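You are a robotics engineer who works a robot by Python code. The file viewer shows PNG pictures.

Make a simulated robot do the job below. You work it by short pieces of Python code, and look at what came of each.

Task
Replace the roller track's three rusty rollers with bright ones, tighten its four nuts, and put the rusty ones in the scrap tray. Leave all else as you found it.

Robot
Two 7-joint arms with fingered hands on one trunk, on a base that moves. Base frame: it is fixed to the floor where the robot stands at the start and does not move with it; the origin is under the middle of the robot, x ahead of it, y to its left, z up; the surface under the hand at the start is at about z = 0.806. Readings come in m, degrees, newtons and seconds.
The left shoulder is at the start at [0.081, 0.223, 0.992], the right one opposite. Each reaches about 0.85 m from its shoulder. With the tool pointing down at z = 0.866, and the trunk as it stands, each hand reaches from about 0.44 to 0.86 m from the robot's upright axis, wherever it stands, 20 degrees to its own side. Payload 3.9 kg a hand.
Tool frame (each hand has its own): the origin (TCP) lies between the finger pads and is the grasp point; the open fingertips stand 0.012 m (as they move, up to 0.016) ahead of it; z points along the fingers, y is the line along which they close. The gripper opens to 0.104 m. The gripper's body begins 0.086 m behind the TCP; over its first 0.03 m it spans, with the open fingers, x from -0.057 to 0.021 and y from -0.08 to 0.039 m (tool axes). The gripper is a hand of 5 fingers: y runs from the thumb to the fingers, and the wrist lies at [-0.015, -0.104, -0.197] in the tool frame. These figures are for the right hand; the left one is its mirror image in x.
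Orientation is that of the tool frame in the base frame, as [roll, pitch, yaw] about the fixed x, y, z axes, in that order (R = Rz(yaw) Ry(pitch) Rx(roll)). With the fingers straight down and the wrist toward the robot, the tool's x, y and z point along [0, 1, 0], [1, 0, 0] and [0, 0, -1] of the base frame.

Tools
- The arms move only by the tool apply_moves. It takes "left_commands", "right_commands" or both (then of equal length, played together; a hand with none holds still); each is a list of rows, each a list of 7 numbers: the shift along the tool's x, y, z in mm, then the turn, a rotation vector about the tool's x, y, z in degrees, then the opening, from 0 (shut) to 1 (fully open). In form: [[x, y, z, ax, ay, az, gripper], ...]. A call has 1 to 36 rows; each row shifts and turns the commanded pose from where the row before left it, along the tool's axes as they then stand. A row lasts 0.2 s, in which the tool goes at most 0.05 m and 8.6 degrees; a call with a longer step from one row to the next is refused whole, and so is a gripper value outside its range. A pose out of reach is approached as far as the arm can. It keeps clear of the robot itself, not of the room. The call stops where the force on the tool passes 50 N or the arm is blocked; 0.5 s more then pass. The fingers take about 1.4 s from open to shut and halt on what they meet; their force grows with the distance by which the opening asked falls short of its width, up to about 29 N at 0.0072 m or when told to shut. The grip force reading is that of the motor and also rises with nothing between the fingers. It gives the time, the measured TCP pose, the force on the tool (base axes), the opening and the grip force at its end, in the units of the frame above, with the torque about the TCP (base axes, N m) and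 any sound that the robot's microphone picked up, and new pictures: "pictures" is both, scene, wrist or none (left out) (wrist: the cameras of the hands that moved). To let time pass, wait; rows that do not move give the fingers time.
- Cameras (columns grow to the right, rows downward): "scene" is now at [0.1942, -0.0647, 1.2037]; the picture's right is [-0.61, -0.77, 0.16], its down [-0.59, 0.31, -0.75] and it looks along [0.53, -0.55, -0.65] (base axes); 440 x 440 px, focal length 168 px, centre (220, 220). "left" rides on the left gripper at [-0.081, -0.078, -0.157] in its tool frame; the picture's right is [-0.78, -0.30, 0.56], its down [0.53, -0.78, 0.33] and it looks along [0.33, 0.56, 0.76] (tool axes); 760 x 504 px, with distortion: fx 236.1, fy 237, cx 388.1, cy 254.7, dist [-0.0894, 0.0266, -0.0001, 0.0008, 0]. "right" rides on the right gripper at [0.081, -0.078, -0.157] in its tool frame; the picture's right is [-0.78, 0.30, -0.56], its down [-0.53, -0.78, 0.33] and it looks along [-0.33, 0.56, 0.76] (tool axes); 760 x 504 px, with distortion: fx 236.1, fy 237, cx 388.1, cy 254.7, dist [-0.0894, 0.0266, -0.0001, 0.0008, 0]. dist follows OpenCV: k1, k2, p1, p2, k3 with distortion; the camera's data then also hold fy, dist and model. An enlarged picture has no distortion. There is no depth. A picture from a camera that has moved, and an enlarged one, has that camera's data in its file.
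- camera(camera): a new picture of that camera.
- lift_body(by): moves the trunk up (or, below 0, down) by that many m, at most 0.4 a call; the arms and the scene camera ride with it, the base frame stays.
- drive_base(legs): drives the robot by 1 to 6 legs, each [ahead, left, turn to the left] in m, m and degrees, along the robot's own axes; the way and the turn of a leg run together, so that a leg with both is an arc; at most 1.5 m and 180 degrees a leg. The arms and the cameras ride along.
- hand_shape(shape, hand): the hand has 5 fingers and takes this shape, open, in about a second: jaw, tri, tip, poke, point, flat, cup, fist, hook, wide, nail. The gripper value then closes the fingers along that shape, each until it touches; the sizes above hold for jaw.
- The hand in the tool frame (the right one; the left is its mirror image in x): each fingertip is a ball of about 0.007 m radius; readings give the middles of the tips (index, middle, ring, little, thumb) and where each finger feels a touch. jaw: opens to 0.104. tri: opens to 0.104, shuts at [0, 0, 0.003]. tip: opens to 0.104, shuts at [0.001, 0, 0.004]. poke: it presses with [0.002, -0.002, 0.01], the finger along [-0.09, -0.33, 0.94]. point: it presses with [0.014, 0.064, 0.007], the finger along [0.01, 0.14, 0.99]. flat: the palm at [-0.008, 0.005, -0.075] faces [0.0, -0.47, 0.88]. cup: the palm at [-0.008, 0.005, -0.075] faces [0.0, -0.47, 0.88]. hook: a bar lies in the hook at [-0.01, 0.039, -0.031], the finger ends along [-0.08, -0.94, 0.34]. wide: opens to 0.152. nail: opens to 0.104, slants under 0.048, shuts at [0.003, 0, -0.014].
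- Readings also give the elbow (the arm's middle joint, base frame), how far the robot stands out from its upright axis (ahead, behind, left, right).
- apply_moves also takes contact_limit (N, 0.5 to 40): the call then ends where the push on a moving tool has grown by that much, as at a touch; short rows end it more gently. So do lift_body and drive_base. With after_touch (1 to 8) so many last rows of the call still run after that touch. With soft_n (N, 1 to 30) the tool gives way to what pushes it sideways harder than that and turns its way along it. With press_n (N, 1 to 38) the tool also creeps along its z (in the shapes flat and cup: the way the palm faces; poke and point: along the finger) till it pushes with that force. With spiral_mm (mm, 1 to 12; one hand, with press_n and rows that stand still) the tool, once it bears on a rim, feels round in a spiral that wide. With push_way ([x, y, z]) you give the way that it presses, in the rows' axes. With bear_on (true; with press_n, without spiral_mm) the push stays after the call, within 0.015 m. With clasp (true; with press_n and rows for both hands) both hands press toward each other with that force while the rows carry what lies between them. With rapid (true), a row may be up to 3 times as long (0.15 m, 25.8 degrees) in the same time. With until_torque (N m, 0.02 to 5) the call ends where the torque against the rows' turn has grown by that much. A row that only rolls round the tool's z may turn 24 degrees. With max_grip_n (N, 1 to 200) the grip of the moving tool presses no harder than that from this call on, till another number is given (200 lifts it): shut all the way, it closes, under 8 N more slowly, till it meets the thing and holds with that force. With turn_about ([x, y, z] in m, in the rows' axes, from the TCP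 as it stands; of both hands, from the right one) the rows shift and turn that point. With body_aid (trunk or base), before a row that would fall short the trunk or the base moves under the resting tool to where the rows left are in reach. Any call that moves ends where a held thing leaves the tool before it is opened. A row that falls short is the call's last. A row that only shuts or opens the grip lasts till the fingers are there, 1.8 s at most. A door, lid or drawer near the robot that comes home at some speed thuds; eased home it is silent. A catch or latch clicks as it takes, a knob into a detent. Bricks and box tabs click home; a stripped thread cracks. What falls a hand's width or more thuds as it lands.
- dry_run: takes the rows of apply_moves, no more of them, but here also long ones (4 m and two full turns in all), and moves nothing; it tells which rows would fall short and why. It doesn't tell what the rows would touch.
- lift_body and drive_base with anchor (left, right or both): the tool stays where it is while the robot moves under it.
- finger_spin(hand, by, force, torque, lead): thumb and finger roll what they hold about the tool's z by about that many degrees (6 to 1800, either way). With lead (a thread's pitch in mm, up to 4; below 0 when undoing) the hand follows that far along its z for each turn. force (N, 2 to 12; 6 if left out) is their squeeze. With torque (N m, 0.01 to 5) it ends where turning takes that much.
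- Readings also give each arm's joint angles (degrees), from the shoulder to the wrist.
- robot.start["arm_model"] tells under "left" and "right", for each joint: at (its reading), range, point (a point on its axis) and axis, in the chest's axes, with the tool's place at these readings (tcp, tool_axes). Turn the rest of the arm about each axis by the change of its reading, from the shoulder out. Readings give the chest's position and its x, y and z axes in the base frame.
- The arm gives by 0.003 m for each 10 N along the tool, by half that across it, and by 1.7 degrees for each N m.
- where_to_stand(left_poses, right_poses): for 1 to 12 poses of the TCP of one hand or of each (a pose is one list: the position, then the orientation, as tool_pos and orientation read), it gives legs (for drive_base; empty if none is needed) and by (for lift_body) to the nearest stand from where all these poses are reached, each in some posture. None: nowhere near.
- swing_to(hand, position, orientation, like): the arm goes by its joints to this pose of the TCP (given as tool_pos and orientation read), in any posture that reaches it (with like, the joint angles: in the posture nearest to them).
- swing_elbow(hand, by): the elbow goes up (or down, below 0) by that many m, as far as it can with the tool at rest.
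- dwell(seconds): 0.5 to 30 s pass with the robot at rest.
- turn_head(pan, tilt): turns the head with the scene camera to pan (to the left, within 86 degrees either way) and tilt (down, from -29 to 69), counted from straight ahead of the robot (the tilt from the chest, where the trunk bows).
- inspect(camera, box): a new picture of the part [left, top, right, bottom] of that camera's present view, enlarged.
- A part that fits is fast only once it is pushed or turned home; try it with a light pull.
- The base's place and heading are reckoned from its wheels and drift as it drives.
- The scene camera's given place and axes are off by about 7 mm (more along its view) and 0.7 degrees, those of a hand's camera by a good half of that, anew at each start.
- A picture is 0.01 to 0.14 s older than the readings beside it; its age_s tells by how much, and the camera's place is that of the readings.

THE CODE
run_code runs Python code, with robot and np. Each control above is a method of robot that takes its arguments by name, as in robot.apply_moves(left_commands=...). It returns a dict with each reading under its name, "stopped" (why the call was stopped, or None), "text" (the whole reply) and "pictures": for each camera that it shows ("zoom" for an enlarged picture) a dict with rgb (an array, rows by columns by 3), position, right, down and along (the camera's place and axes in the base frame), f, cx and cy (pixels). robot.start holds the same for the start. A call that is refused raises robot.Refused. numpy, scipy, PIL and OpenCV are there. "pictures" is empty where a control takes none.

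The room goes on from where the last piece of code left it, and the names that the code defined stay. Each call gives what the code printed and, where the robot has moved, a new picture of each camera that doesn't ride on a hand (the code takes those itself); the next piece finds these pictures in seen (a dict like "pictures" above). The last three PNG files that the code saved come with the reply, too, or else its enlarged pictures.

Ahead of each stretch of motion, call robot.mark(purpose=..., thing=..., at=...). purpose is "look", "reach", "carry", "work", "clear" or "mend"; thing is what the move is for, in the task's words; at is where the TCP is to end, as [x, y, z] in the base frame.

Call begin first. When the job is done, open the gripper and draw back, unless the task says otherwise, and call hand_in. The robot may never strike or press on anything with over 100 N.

Request:
begin()

```text
The code runs in /workdir/runs/start0.
clock: 0.0
left_tool_pos: [0.4983, -0.0765, 1.094]
left_orientation: [-179.9, 0.0, 90.0]
left_contact_force: [0.2, 0.1, 0.2]
left_torque: [0.03, -0.02, 0.01]
left_grip_width: 0.1037
left_grip_force: 0.0
left_shape: jaw
left_fingertips: [[-0.0056, 0.058, 0.0031], [0.0108, 0.059, 0.0034], [0.0276, 0.0599, 0.0004], [0.043, 0.0574, -0.0194], [-0.0004, -0.0587, 0.0019]]
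left_joint angles: [127.3, -1.7, -60.0, 77.6, 67.7, -115.2, 70.5]
left_elbow: [0.3773, 0.1956, 1.1297]
right_tool_pos: [0.3475, -0.4247, 0.998]
right_orientation: [179.9, -0.1, 90.0]
right_contact_force: [0.1, 0.0, -0.3]
right_torque: [0.01, -0.01, 0.01]
right_grip_width: 0.1036
right_grip_force: 0.1
right_shape: jaw
right_fingertips: [[0.0066, 0.058, 0.003], [-0.0113, 0.0585, 0.0045], [-0.0275, 0.0591, -0.0002], [-0.0426, 0.0571, -0.0184], [-0.0003, -0.0587, 0.0022]]
right_joint angles: [61.9, 128.0, -24.2, 122.6, 118.6, -63.0, 13.8]
right_elbow: [-0.0503, -0.4847, 1.1383]
trunk travel left (down, up): [-0.125, 0.266]
robot x, y, heading: [-0.0007, 0.0007, 0.1]
stands out: [0.574, 0.44, 0.283, 0.562]
chest position: [0.0436, -0.0025, 1.0025]
chest axes: [[0.9683, 0.0006, -0.2499], [0.0, 1.0, 0.0022], [0.2499, -0.0022, 0.9683]]
head pan, tilt: [-39.4, 29.4]
at 0 s; pictures: scene
```

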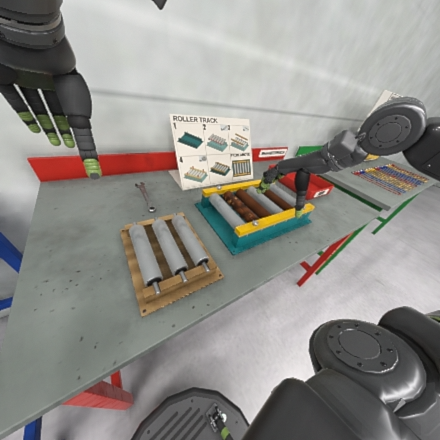

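```python
from PIL import Image
import json
print({k:v for k,v in robot.start.items() if k not in('pictures','text')})
def save(p,name,scale=1):
    im=Image.fromarray(p['rgb'])
    if scale!=1: im=im.resize((int(im.width*scale),int(im.height*scale)),Image.LANCZOS)
    im.save(name)
def meta(p): return {k:v for k,v in p.items() if k!='rgb'}
z1=robot.inspect(camera='scene',box=[160,105,265,200])['pictures']['zoom']; save(z1,'z1.png'); print(meta(z1), z1['rgb'].shape)
z2=robot.inspect(camera='scene',box=[190,150,340,270])['pictures']['zoom']; save(z2,'z2.png')
z3=robot.inspect(camera='scene',box=[105,170,245,320])['pictures']['zoom']; save(z3,'z3.png')
```

```text
{'stopped': None, 'clock': 0.0, 'left_tool_pos': [0.4983, -0.0765, 1.094], 'left_orientation': [-179.9, 0.0, 90.0], 'left_contact_force': [0.2, 0.1, 0.2], 'left_torque': [0.03, -0.02, 0.01], 'left_grip_width': 0.1037, 'left_grip_force': 0.0, 'left_shape': 'jaw', 'left_fingertips': [[-0.0056, 0.058, 0.0031], [0.0108, 0.059, 0.0034], [0.0276, 0.0599, 0.0004], [0.043, 0.0574, -0.0194], [-0.0004, -0.0587, 0.0019]], 'left_joint angles': [127.3, -1.7, -60.0, 77.6, 67.7, -115.2, 70.5], 'left_elbow': [0.3773, 0.1956, 1.1297], 'right_tool_pos': [0.3475, -0.4247, 0.998], 'right_orientation': [179.9, -0.1, 90.0], 'right_contact_force': [0.1, 0.0, -0.3], 'right_torque': [0.01, -0.01, 0.01], 'right_grip_width': 0.1036, 'right_grip_force': 0.1, 'right_shape': 'jaw', 'right_fingertips': [[0.0066, 0.058, 0.003], [-0.0113, 0.0585, 0.0045], [-0.0275, 0.0591, -0.0002], [-0.0426, 0.0571, -0.0184], [-0.0003, -0.0587, 0.0022]], 'right_joint angles': [61.9, 128.0, -24.2, 122.6, 118.6, -63.0, 13.8], 'right_elbow': [-0.0503, -0.4847, 1.1383], 'trunk travel left (down, up)': [-0.125, 0.266], 'robot x, y, heading': [-0.0007, 0.0007, 0.1],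 'stands out': [0.574, 0.44, 0.283, 0.562], 'chest position': [0.0436, -0.0025, 1.0025], 'chest axes': [[0.9683, 0.0006, -0.2499], [0.0, 1.0, 0.0022], [0.2499, -0.0022, 0.9683]], 'head pan, tilt': [-39.4, 29.4], 'arm_model': {'left': {'at': [127.3, -1.69, -60.05, 77.57, 67.71, -115.22, 70.49], 'range': [[-66.0, 170.0], [-23.0, 147.0], [-147.0, 147.0], [2.0, 144.0], [-164.0, 164.0], [-115.0, 115.0], [-172.0, 172.0]], 'point': [[0.0388, 0.1558, 0.0001], [0.0389, 0.2253, -0.0001], [0.1169, 0.2225, 0.0595], [0.2926, 0.1986, 0.2063], [0.2955, 0.1194, 0.2654], [0.2656, -0.0556, 0.3692], [0.3086, -0.0557, 0.3349]], 'axis': [[-0.0006, -1.0, 0.0022], [-0.6069, 0.0021, 0.7948], [-0.7944, 0.0286, -0.6067], [0.5139, -0.5008, -0.6965], [0.1453, 0.851, -0.5047], [-0.5874, -0.3363, -0.7361], [-0.7822, 0.0024, 0.6231]], 'slides': [False, False, False, False, False, False, False], 'tcp': [0.416, -0.0712, 0.2043], 'tool_axes': [[0.0003, 1.0, -0.0035], [0.9683, 0.0006, 0.2497], [0.2497, -0.0035, -0.9683]]}, 'right': {'at': [61.89, 128.01, -24.24, 122.62, 118.65, -62.96, 13.75], 'range': [[-66.0, 170.0], [-23.0, 147.0], [-147.0, 147.0], [2.0, 144.0], [-164.0, 164.0], [-115.0, 115.0], [-172.0, 172.0]], 'point': [[0.0387, -0.1513, 0.0007], [0.0386, -0.2208, 0.0009], [-0.0148, -0.2982, 0.0295], [-0.1253, -0.4837, 0.1094], [-0.0401, -0.4791, 0.1594], [0.1438, -0.4355, 0.2402], [0.1869, -0.4357, 0.206]], 'axis': [[-0.0006, -1.0, 0.0022], [-0.4702, -0.0016, -0.8825], [-0.5439, -0.787, 0.2912], [-0.4407, 0.5632, 0.699], [0.8947, 0.2122, 0.3932], [0.1471, -0.9709, 0.1892], [0.7825, -0.0028, -0.6227]], 'slides': [False, False, False, False, False, False, False], 'tcp': [0.2943, -0.4212, 0.0753], 'tool_axes': [[0.001, 1.0, -0.0032], [0.9682, -0.0001, 0.2502], [0.2502, -0.0034, -0.9682]]}}}
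{'position': array([ 0.1942, -0.0647,  1.2037]), 'right': array([-0.6141, -0.7735,  0.1568]), 'down': array([-0.5854,  0.3133, -0.7478]), 'along': array([ 0.5293, -0.551 , -0.6452]), 'f': 705.6, 'cx': 251.4, 'cy': 502.9, 'age_s': 0.019} (440, 440, 3)
at 0 s; pictures: z1.png, z2.png, z3.png
```

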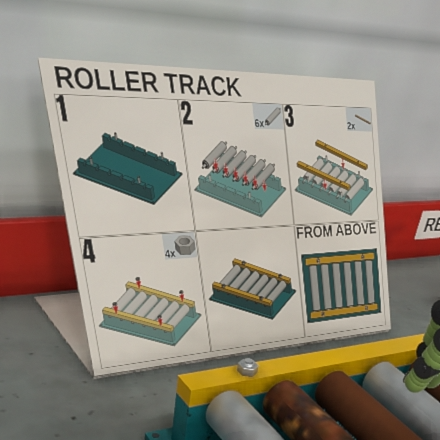

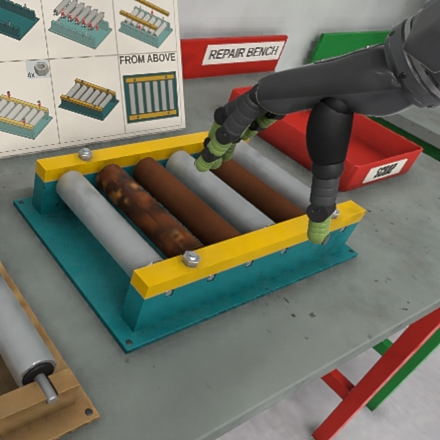

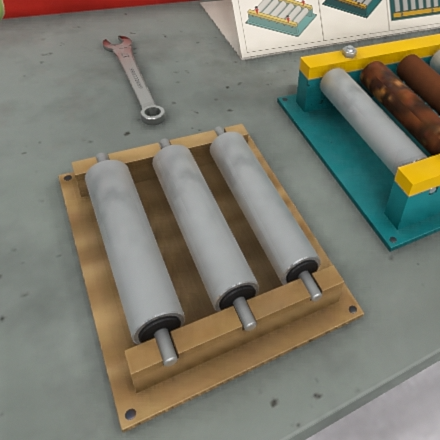

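```python
L0=robot.camera(camera='left')['pictures']['left']; save(L0,'L0.png',1.6); print(meta(L0))
R0=robot.camera(camera='right')['pictures']['right']; save(R0,'R0.png',1.6); print(meta(R0))
S0=robot.camera(camera='scene')['pictures']['scene']; save(S0,'S0.png',2.4); print(meta(S0))
```

```text
{'position': array([ 0.4204, -0.1589,  1.2522]), 'right': array([-0.2971, -0.7754, -0.5571]), 'down': array([-0.7776,  0.5352, -0.33  ]), 'along': array([ 0.5541,  0.3352, -0.7619]), 'f': 236.1, 'cx': 388.1, 'cy': 254.7, 'fy': 237.0, 'dist': array([-0.0894,  0.0266, -0.0001,  0.0008,  0.    ]), 'model': 'radial', 'age_s': 0.019}
{'position': array([ 0.2696, -0.3454,  1.1565]), 'right': array([ 0.2969, -0.7773,  0.5548]), 'down': array([-0.7766, -0.5347, -0.3334]), 'along': array([ 0.5557, -0.3318, -0.7623]), 'f': 236.1, 'cx': 388.1, 'cy': 254.7, 'fy': 237.0, 'dist': array([-0.0894,  0.0266, -0.0001,  0.0008,  0.    ]), 'model': 'radial', 'age_s': 0.031}
{'position': array([ 0.1942, -0.0647,  1.2037]), 'right': array([-0.6141, -0.7735,  0.1568]), 'down': array([-0.5854,  0.3133, -0.7478]), 'along': array([ 0.5293, -0.551 , -0.6452]), 'f': 168.4, 'cx': 220.0, 'cy': 220.0, 'age_s': 0.019}
at 0 s; pictures: L0.png, R0.png, S0.png
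```

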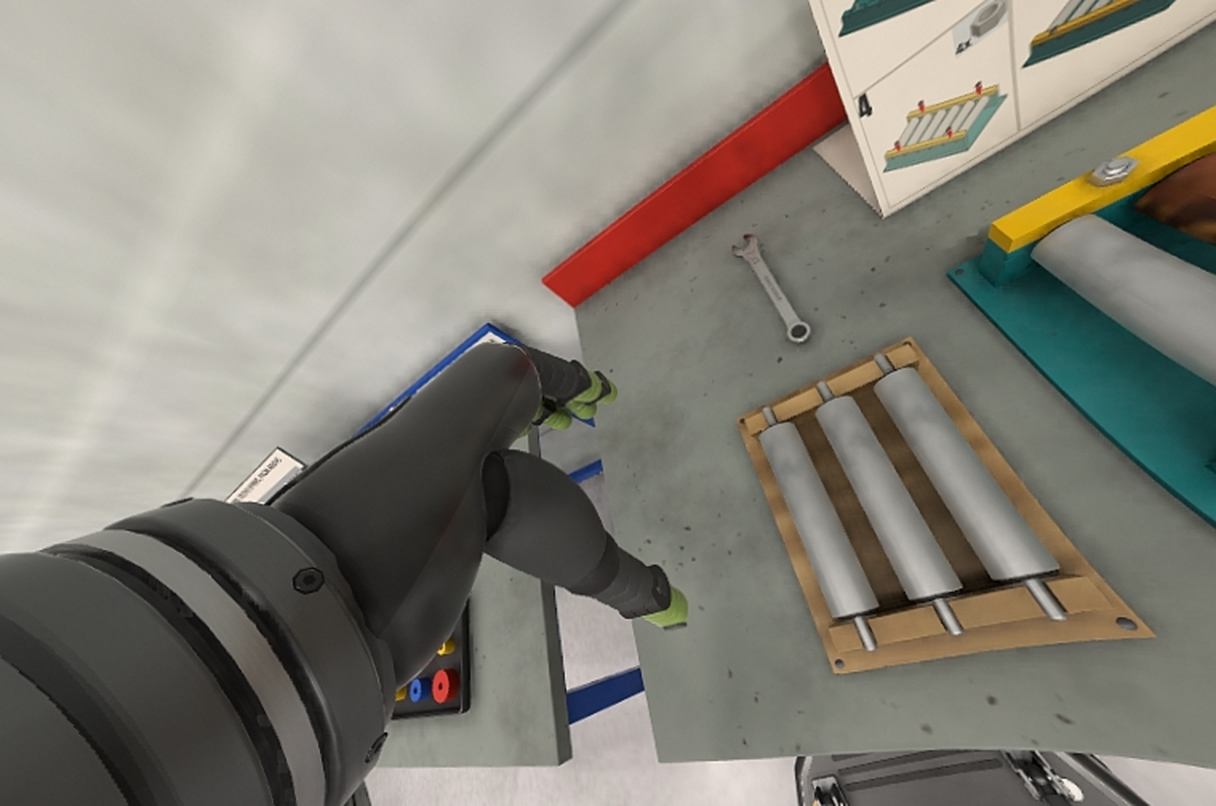

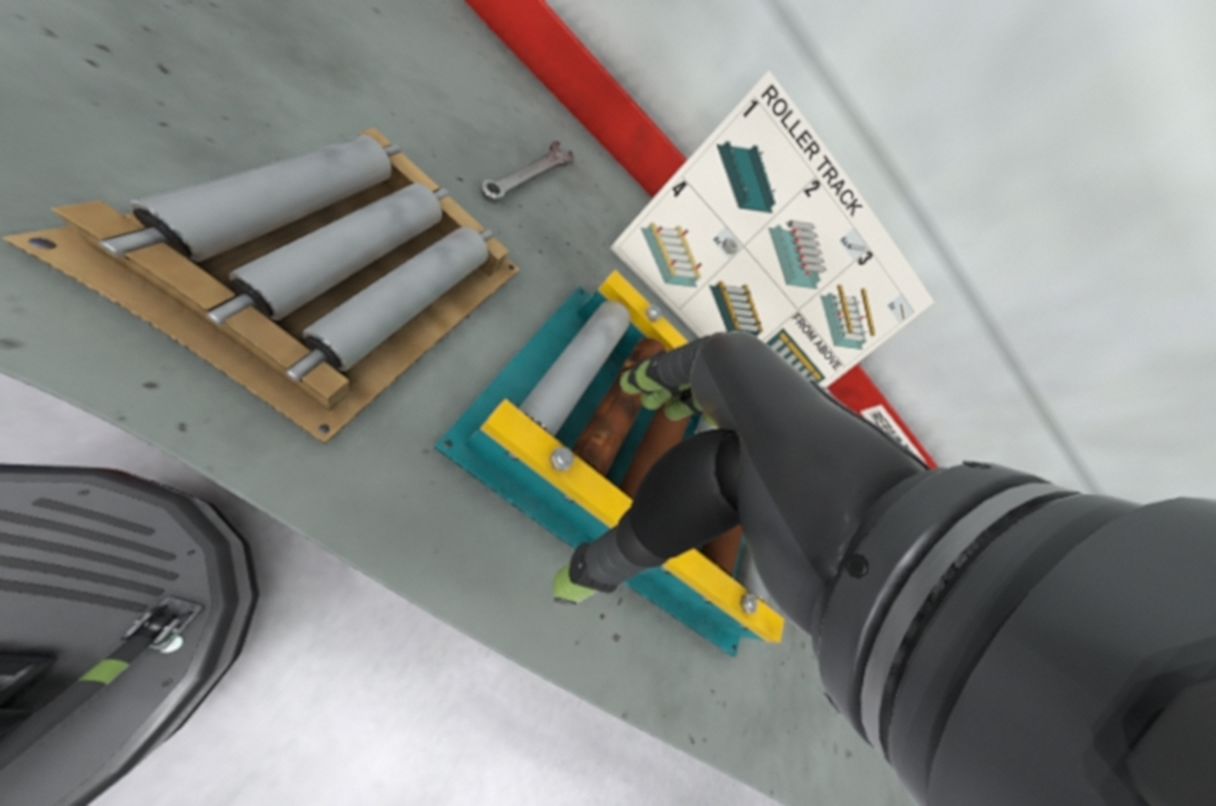

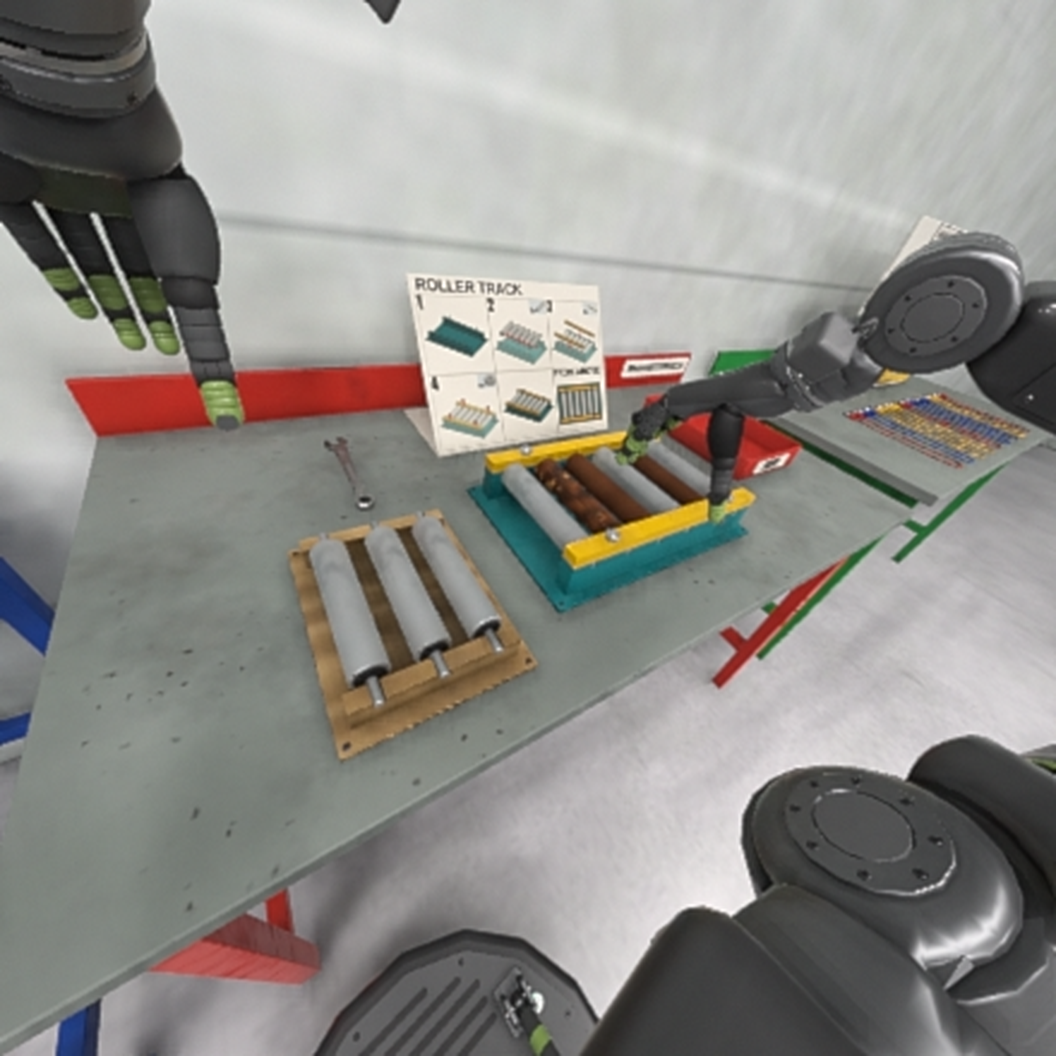

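```python
def Z(cam,box,name,scale=2):
    p=robot.inspect(camera=cam,box=box)['pictures']['zoom']; save(p,name,scale); return p
a=Z('scene',[168,118,222,172],'a.png'); 
b=Z('scene',[205,115,259,169],'b.png')
c=Z('scene',[175,148,229,202],'c.png')
```

```text
at 0 s; pictures: a.png, b.png, c.png
```

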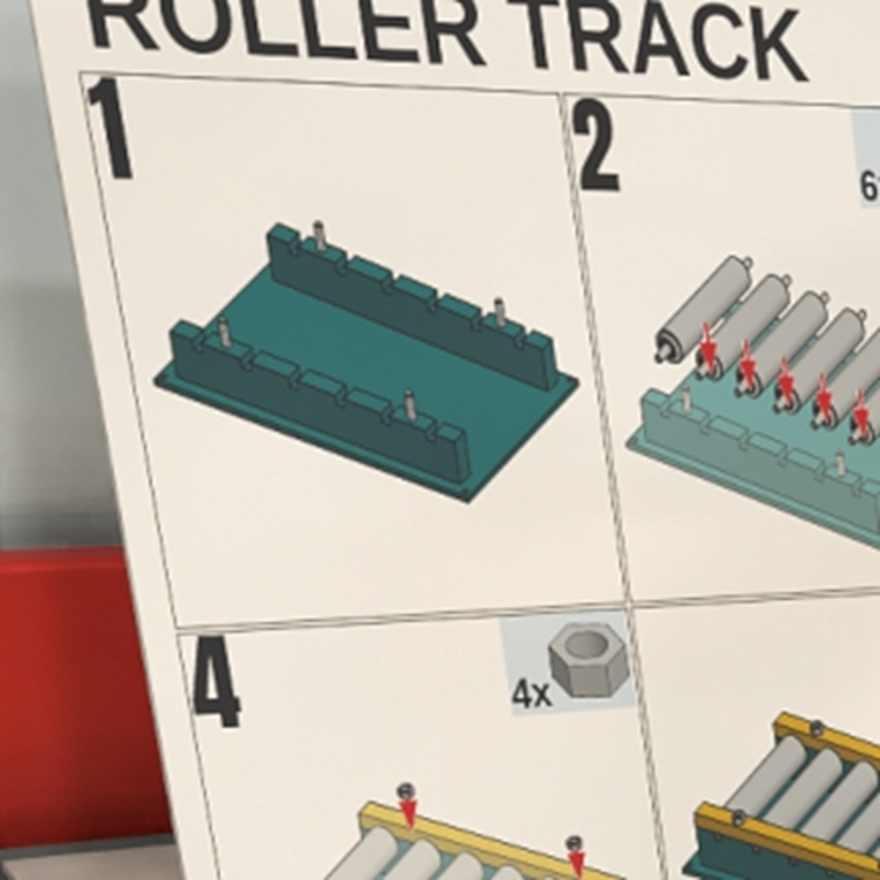

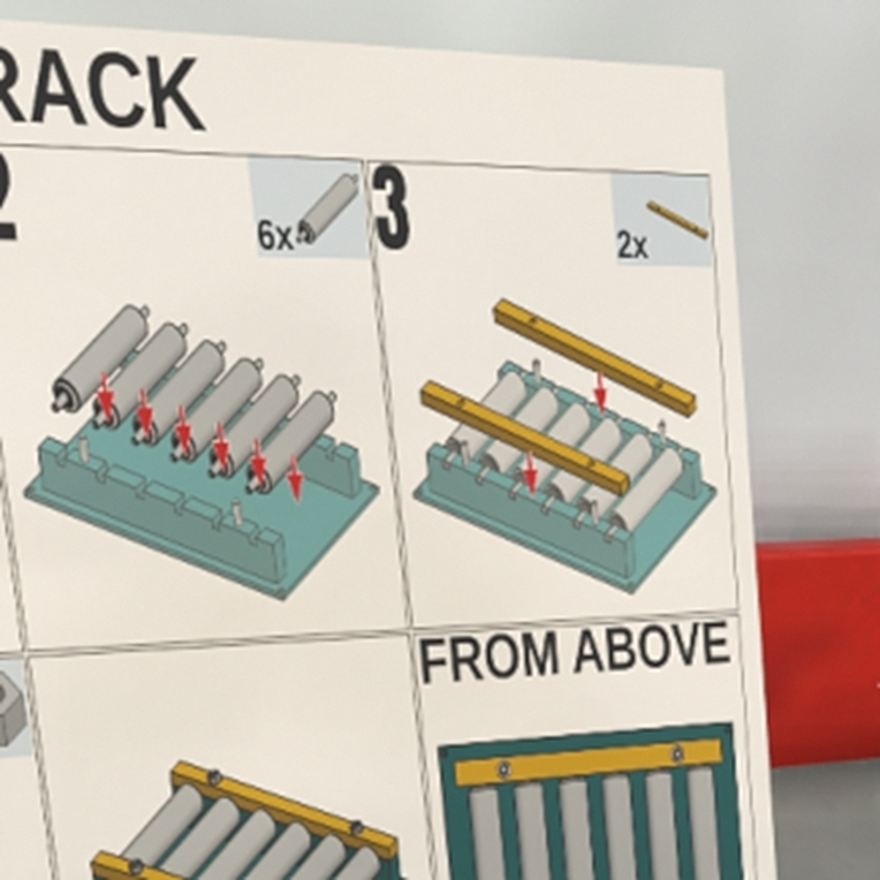

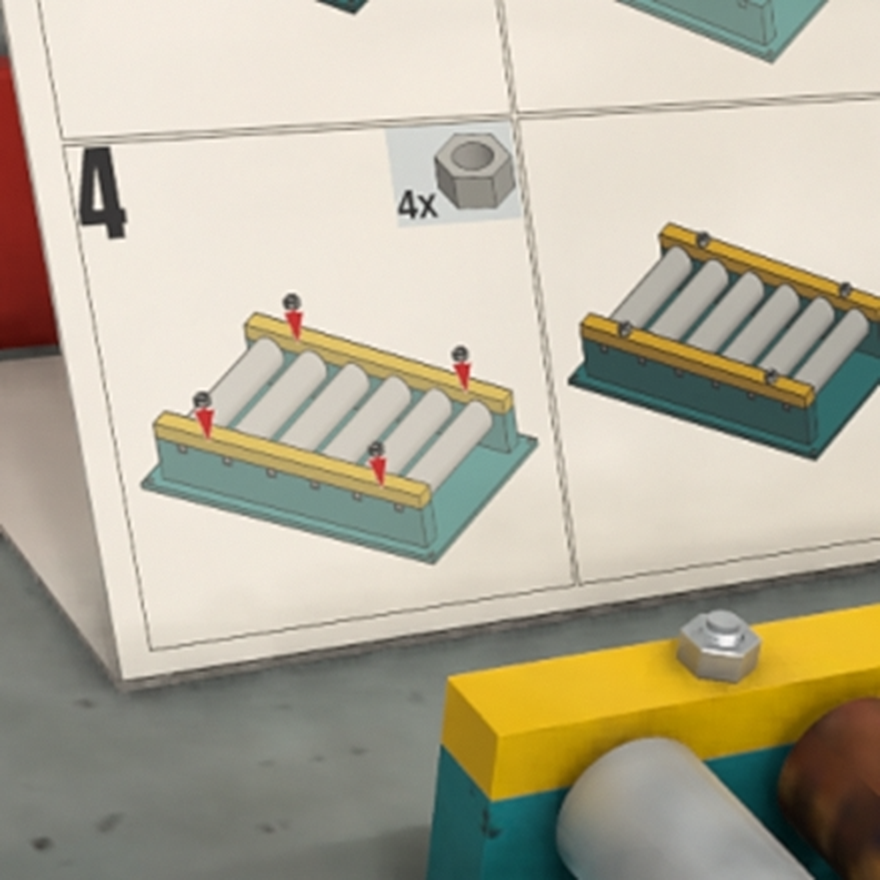

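```python
a=Z('left',[640,60,760,180],'a.png',1.5); print(a['rgb'].shape, meta(a))
b=Z('left',[430,130,530,230],'b.png',1.5)
c=Z('right',[290,230,410,350],'c.png',1.5)
```

```text
(505, 760, 3) {'position': array([ 0.4204, -0.1589,  1.2522]), 'right': array([-0.2971, -0.7754, -0.5571]), 'down': array([-0.7776,  0.5352, -0.33  ]), 'along': array([ 0.5541,  0.3352, -0.7619]), 'f': 910.7, 'cx': -886.6, 'cy': 802.9, 'age_s': 0.019}
at 0 s; pictures: a.png, b.png, c.png
```

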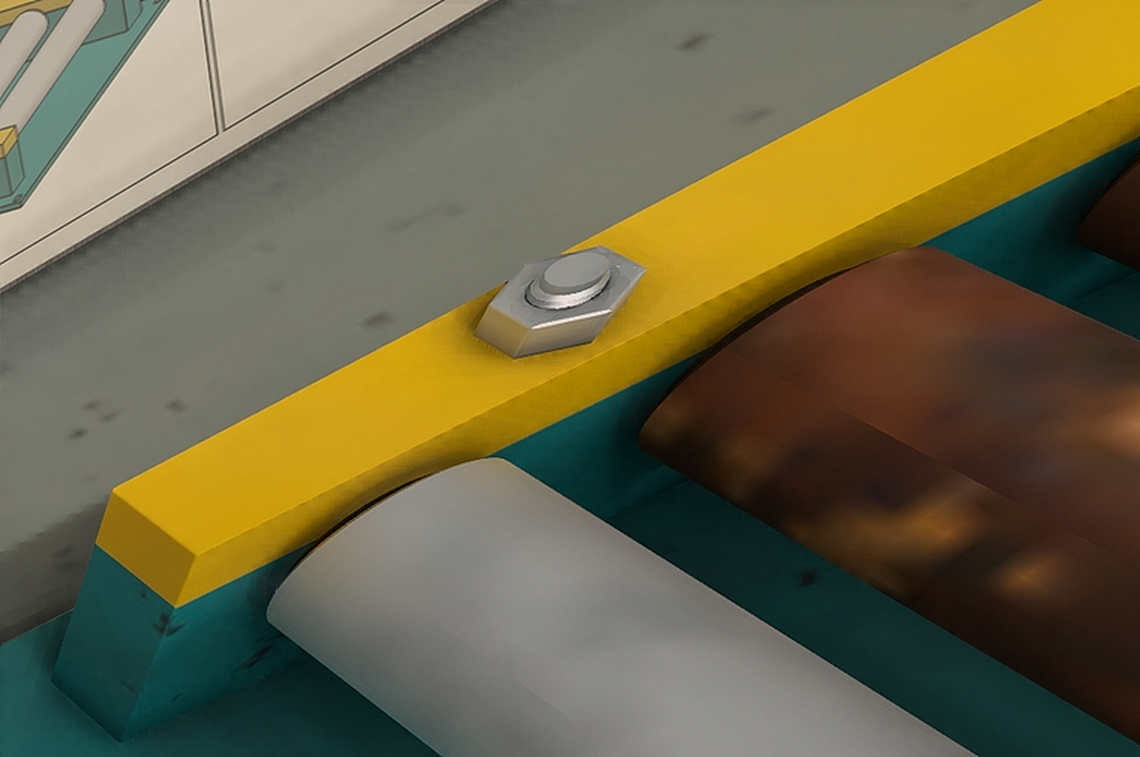

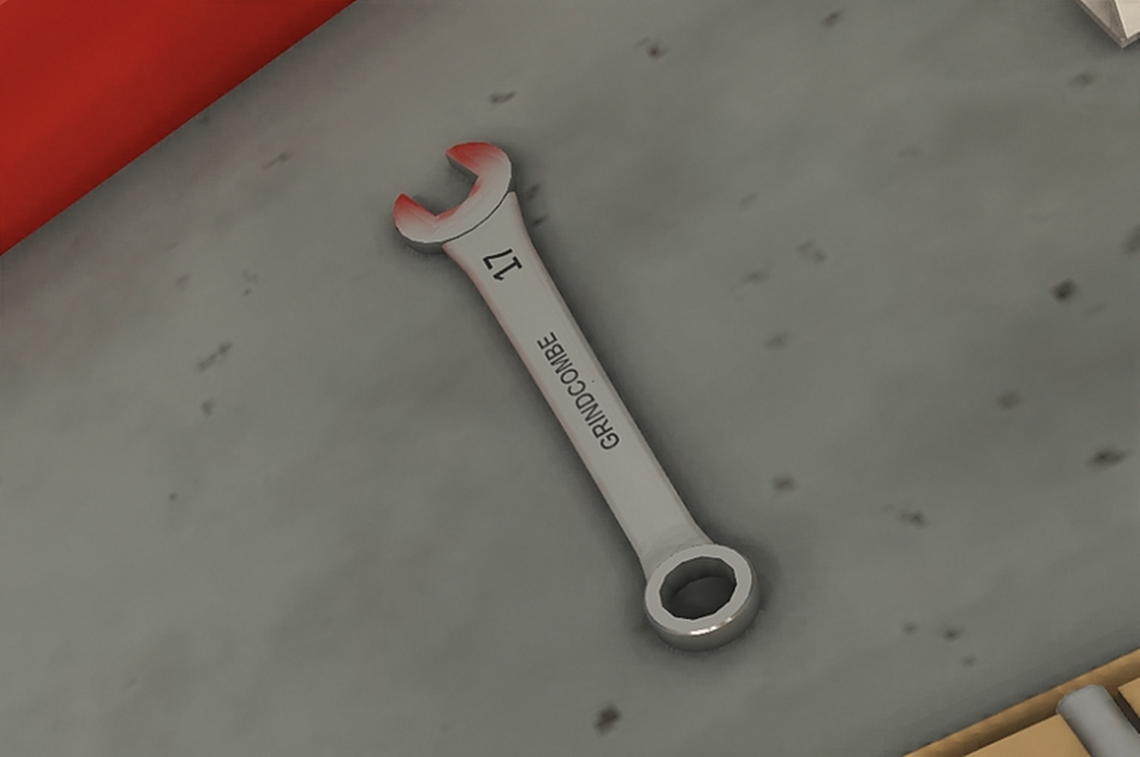

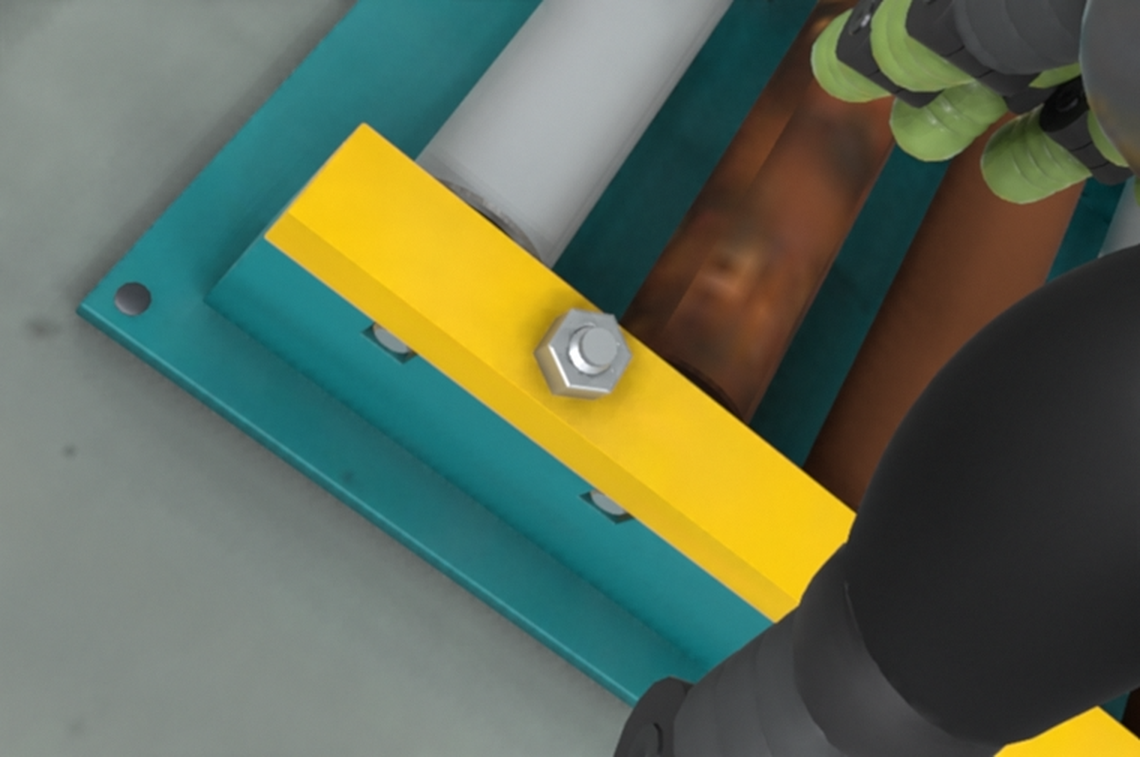

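```python
import cv2
from scipy.spatial.transform import Rotation as Rot
np.set_printoptions(precision=4,suppress=True,linewidth=150)
def ray(p,u,v):
    f=p['f']; fy=p.get('fy',f)
    if 'dist' in p and p['dist'] is not None:
        K=np.array([[f,0,p['cx']],[0,fy,p['cy']],[0,0,1.]])
        x,y=cv2.undistortPointsIter(np.array([[[u,v]]],float),K,np.array(p['dist'],float),None,None,(3,100,1e-9))[0,0]
    else: x=(u-p['cx'])/f; y=(v-p['cy'])/fy
    d=np.array(p['right'])*x+np.array(p['down'])*y+np.array(p['along'])
    return np.array(p['position'],float),d/np.linalg.norm(d)
def onz(p,u,v,z):
    o,d=ray(p,u,v); return o+d*(z-o[2])/d[2]
def proj(p,X):
    X=np.atleast_2d(X)-np.array(p['position'])
    c=np.stack([X@np.array(p['right']),X@np.array(p['down']),X@np.array(p['along'])],1)
    x=c[:,0]/c[:,2]; y=c[:,1]/c[:,2]
    if 'dist' in p and p['dist'] is not None:
        k1,k2,p1,p2,k3=p['dist']; r2=x*x+y*y; k=1+k1*r2+k2*r2**2+k3*r2**3
        x,y=x*k+2*p1*x*y+p2*(r2+2*x*x), y*k+p1*(r2+2*y*y)+2*p2*x*y
    return np.stack([x*p['f']+p['cx'],y*p.get('fy',p['f'])+p['cy']],1)
def tri(*obs):
    A=np.zeros((3,3));b=np.zeros(3);rs=[ray(*o) for o in obs]
    for o,d in rs:
        M=np.eye(3)-np.outer(d,d);A+=M;b+=M@o
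    X=np.linalg.solve(A,b)
    return X,[round(float(np.linalg.norm(np.cross(X-o,d))*1000),1) for o,d in rs]
La=a;Lb=b;Rc=c
Sa=Z('scene',[190,165,260,235],'a.png',2)
Sb=Z('scene',[215,200,285,270],'b.png',2)
Sc=Z('scene',[260,160,340,240],'c.png',2)
```

```text
at 0 s; pictures: a.png, b.png, c.png
```

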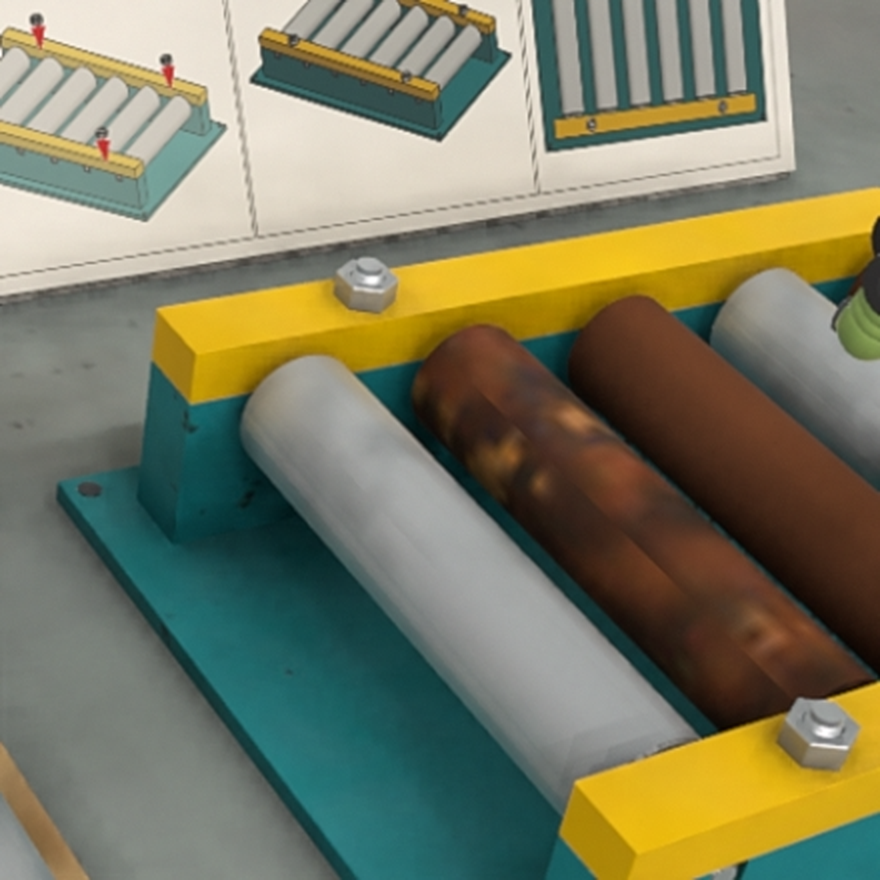

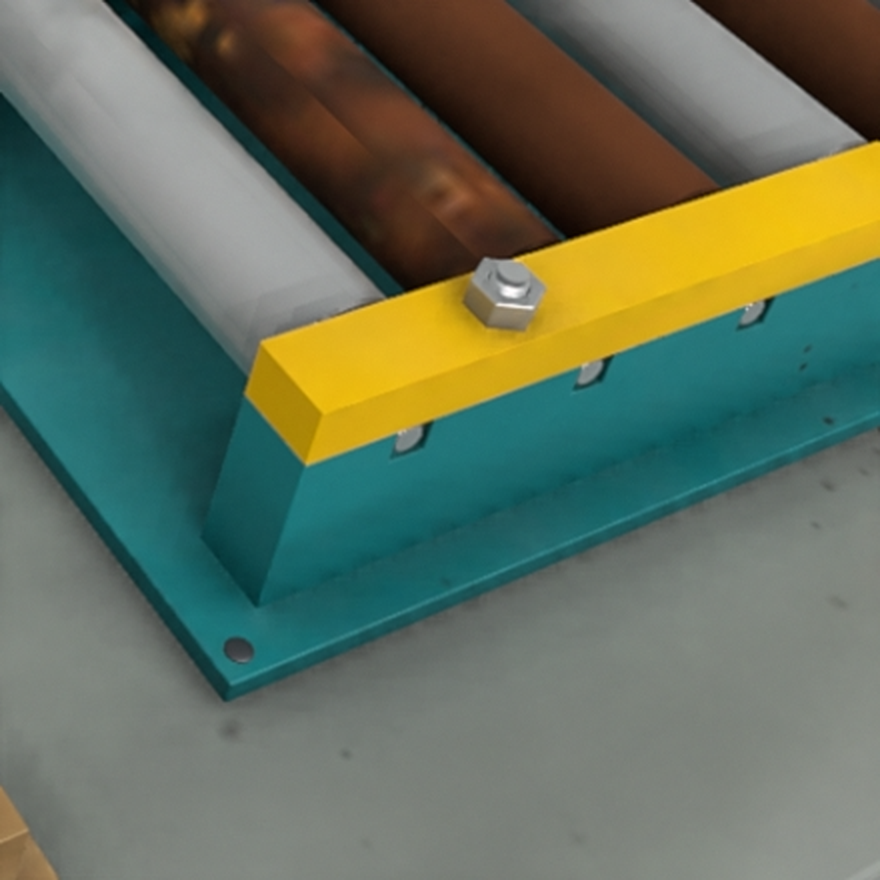

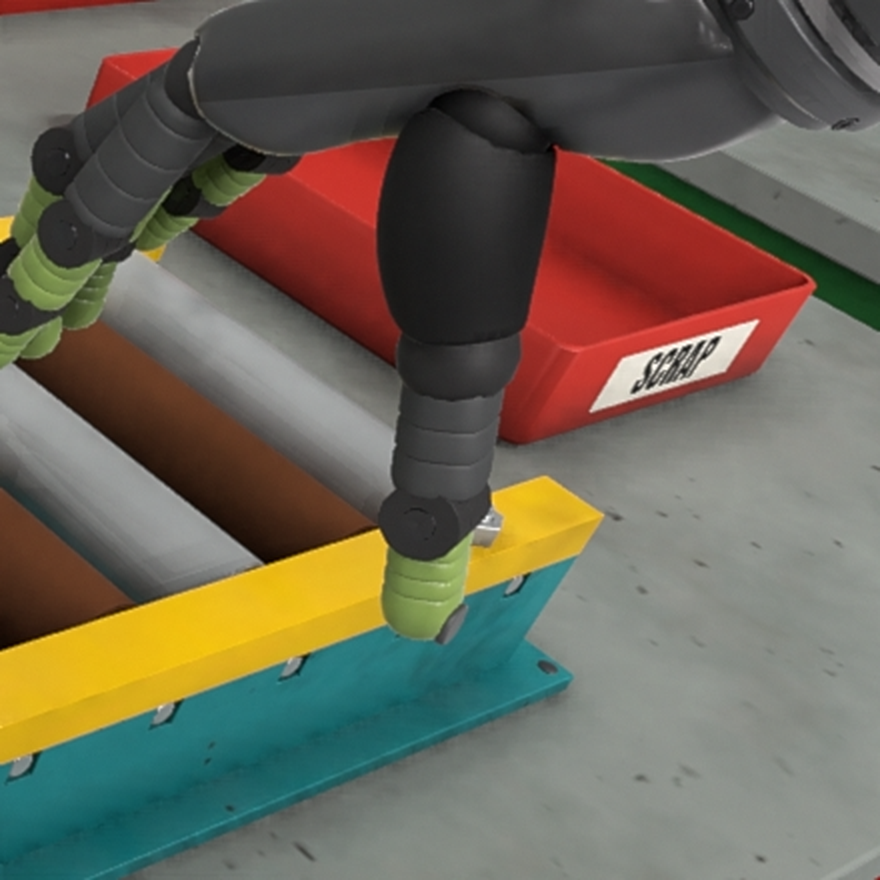

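```python
Ra=Z('right',[360,155,450,235],'a.png',1.5)
Rb=Z('right',[425,335,505,420],'b.png',1.5)
Rd=Z('right',[285,70,375,140],'c.png',1.5)
print('far-left stud',tri((Sa,369/2,265/2),(La,577/1.5,272/1.5)))
print('near-left stud',tri((Sb,512/2,272/2),(Rc,598/1.5,348/1.5)))
print('far bar corner out',tri((Sa,157/2,308/2),(La,113/1.5,489/1.5)))
print('far bar corner in',tri((Sa,196/2,354/2),(La,196/1.5,556/1.5)))
print('far bar corner in low',tri((Sa,190/2,404/2),(La,175/1.5,607/1.5)))
print('far wall corner in low',tri((Sa,175/2,541/2),(La,122/1.5,741/1.5)))
print('near bar corner in',tri((Sb,262/2,342/2),(Rc,363/1.5,123/1.5)))
print('near bar corner out',tri((Sb,324/2,414/2),(Rc,288/1.5,211/1.5)))
print('near bar corner out low',tri((Sb,307/2,465/2),(Rc,265/1.5,237/1.5)))
print('near wall low',tri((Sb,258/2,604/2),(Rc,206/1.5,299/1.5)))
print('rivet',tri((Sb,238/2,650/2),(Rc,132/1.5,298/1.5)))
```

```text
far-left stud (array([ 0.6051, -0.4576,  0.8915]), [5.5, 5.5])
near-left stud (array([ 0.3971, -0.4344,  0.882 ]), [1.3, 1.3])
far bar corner out (array([ 0.6269, -0.3964,  0.8784]), [4.7, 4.7])
far bar corner in (array([ 0.6014, -0.3927,  0.8786]), [4.7, 4.7])
far bar corner in low (array([ 0.6014, -0.3928,  0.8614]), [4.8, 4.8])
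far wall corner in low (array([ 0.5992, -0.3913,  0.8129]), [4.6, 4.6])
near bar corner in (array([ 0.4172, -0.37  ,  0.8723]), [0.3, 0.3])
near bar corner out (array([ 0.3919, -0.3664,  0.8723]), [0.4, 0.4])
near bar corner out low (array([ 0.3917, -0.3665,  0.8552]), [0.5, 0.5])
near wall low (array([ 0.3919, -0.3662,  0.8043]), [0.7, 0.7])
rivet (array([ 0.3839, -0.3523,  0.8038]), [0.7, 0.7])
at 0 s; pictures: a.png, b.png, c.png
```

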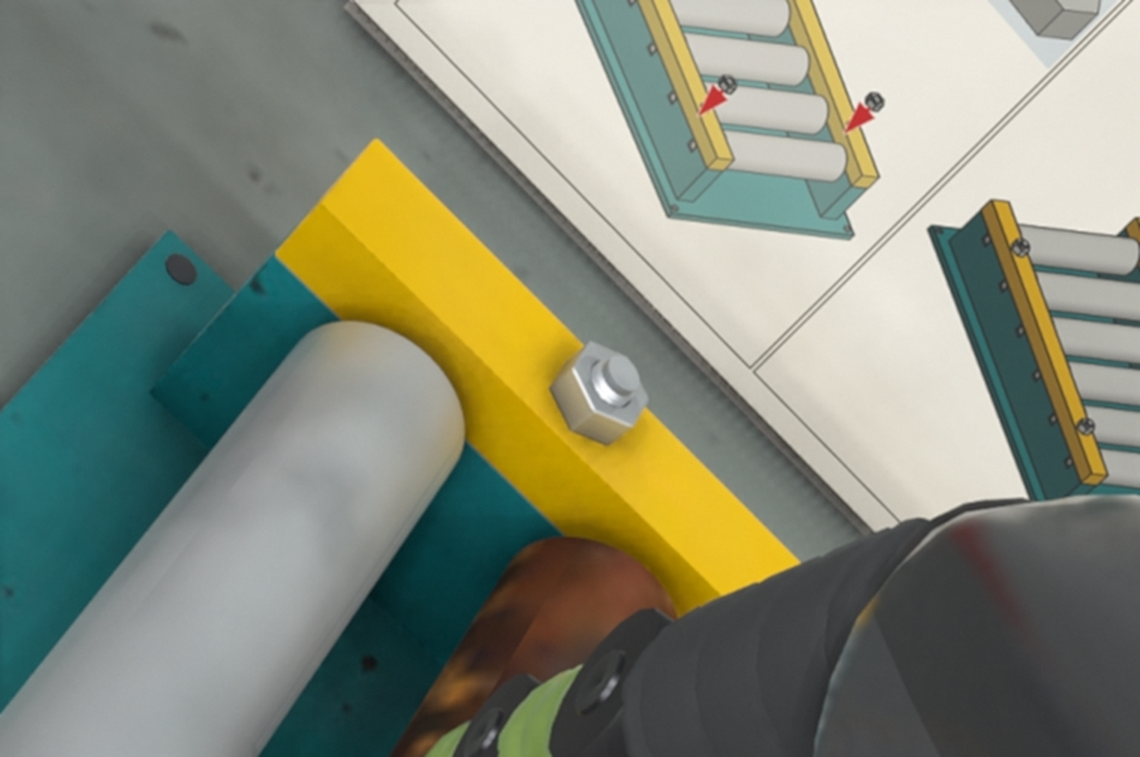

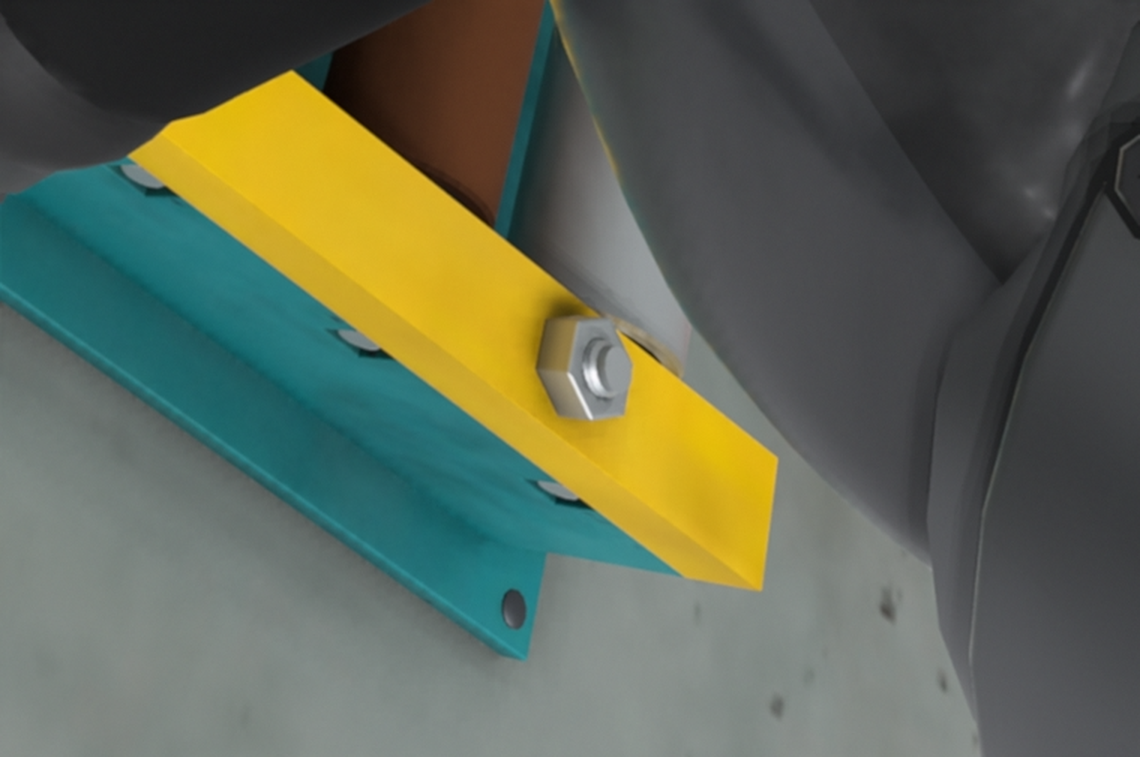

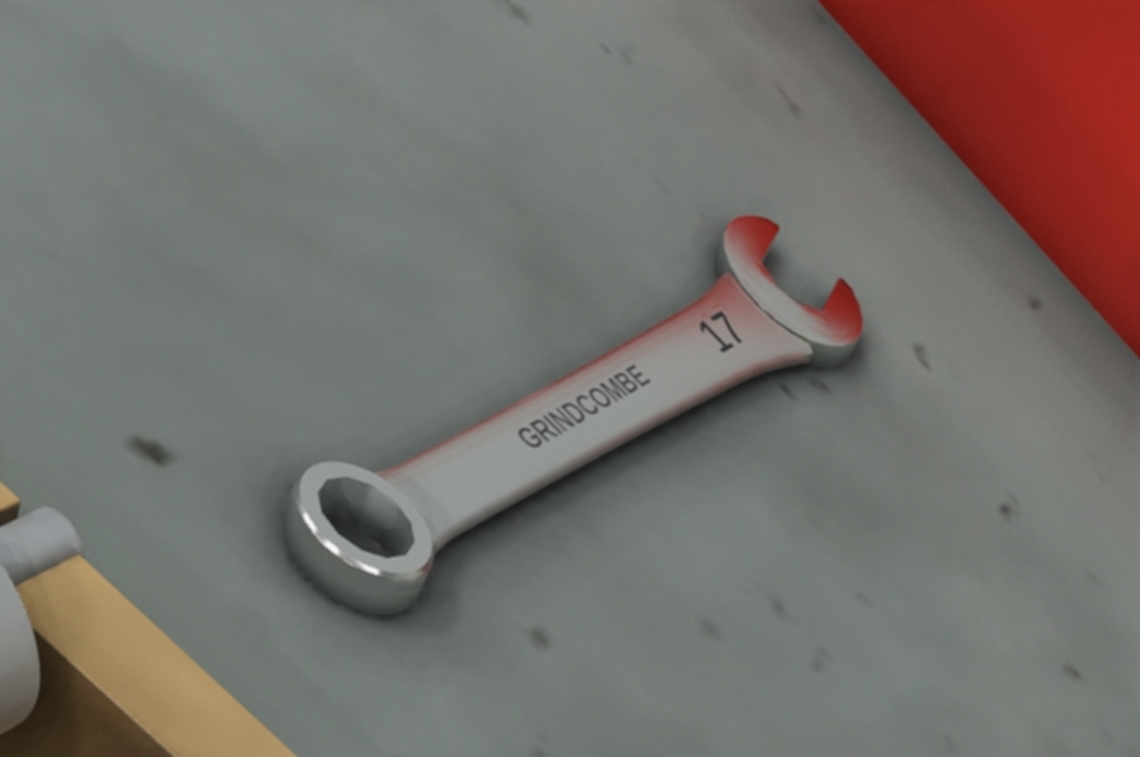

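```python
Sd=Z('scene',[125,170,175,220],'a.png',2)
Se=Z('scene',[110,200,230,320],'b.png',2)
Ld=Z('left',[450,200,740,430],'c.png',1.5)
```

```text
at 0 s; pictures: a.png, b.png, c.png
```

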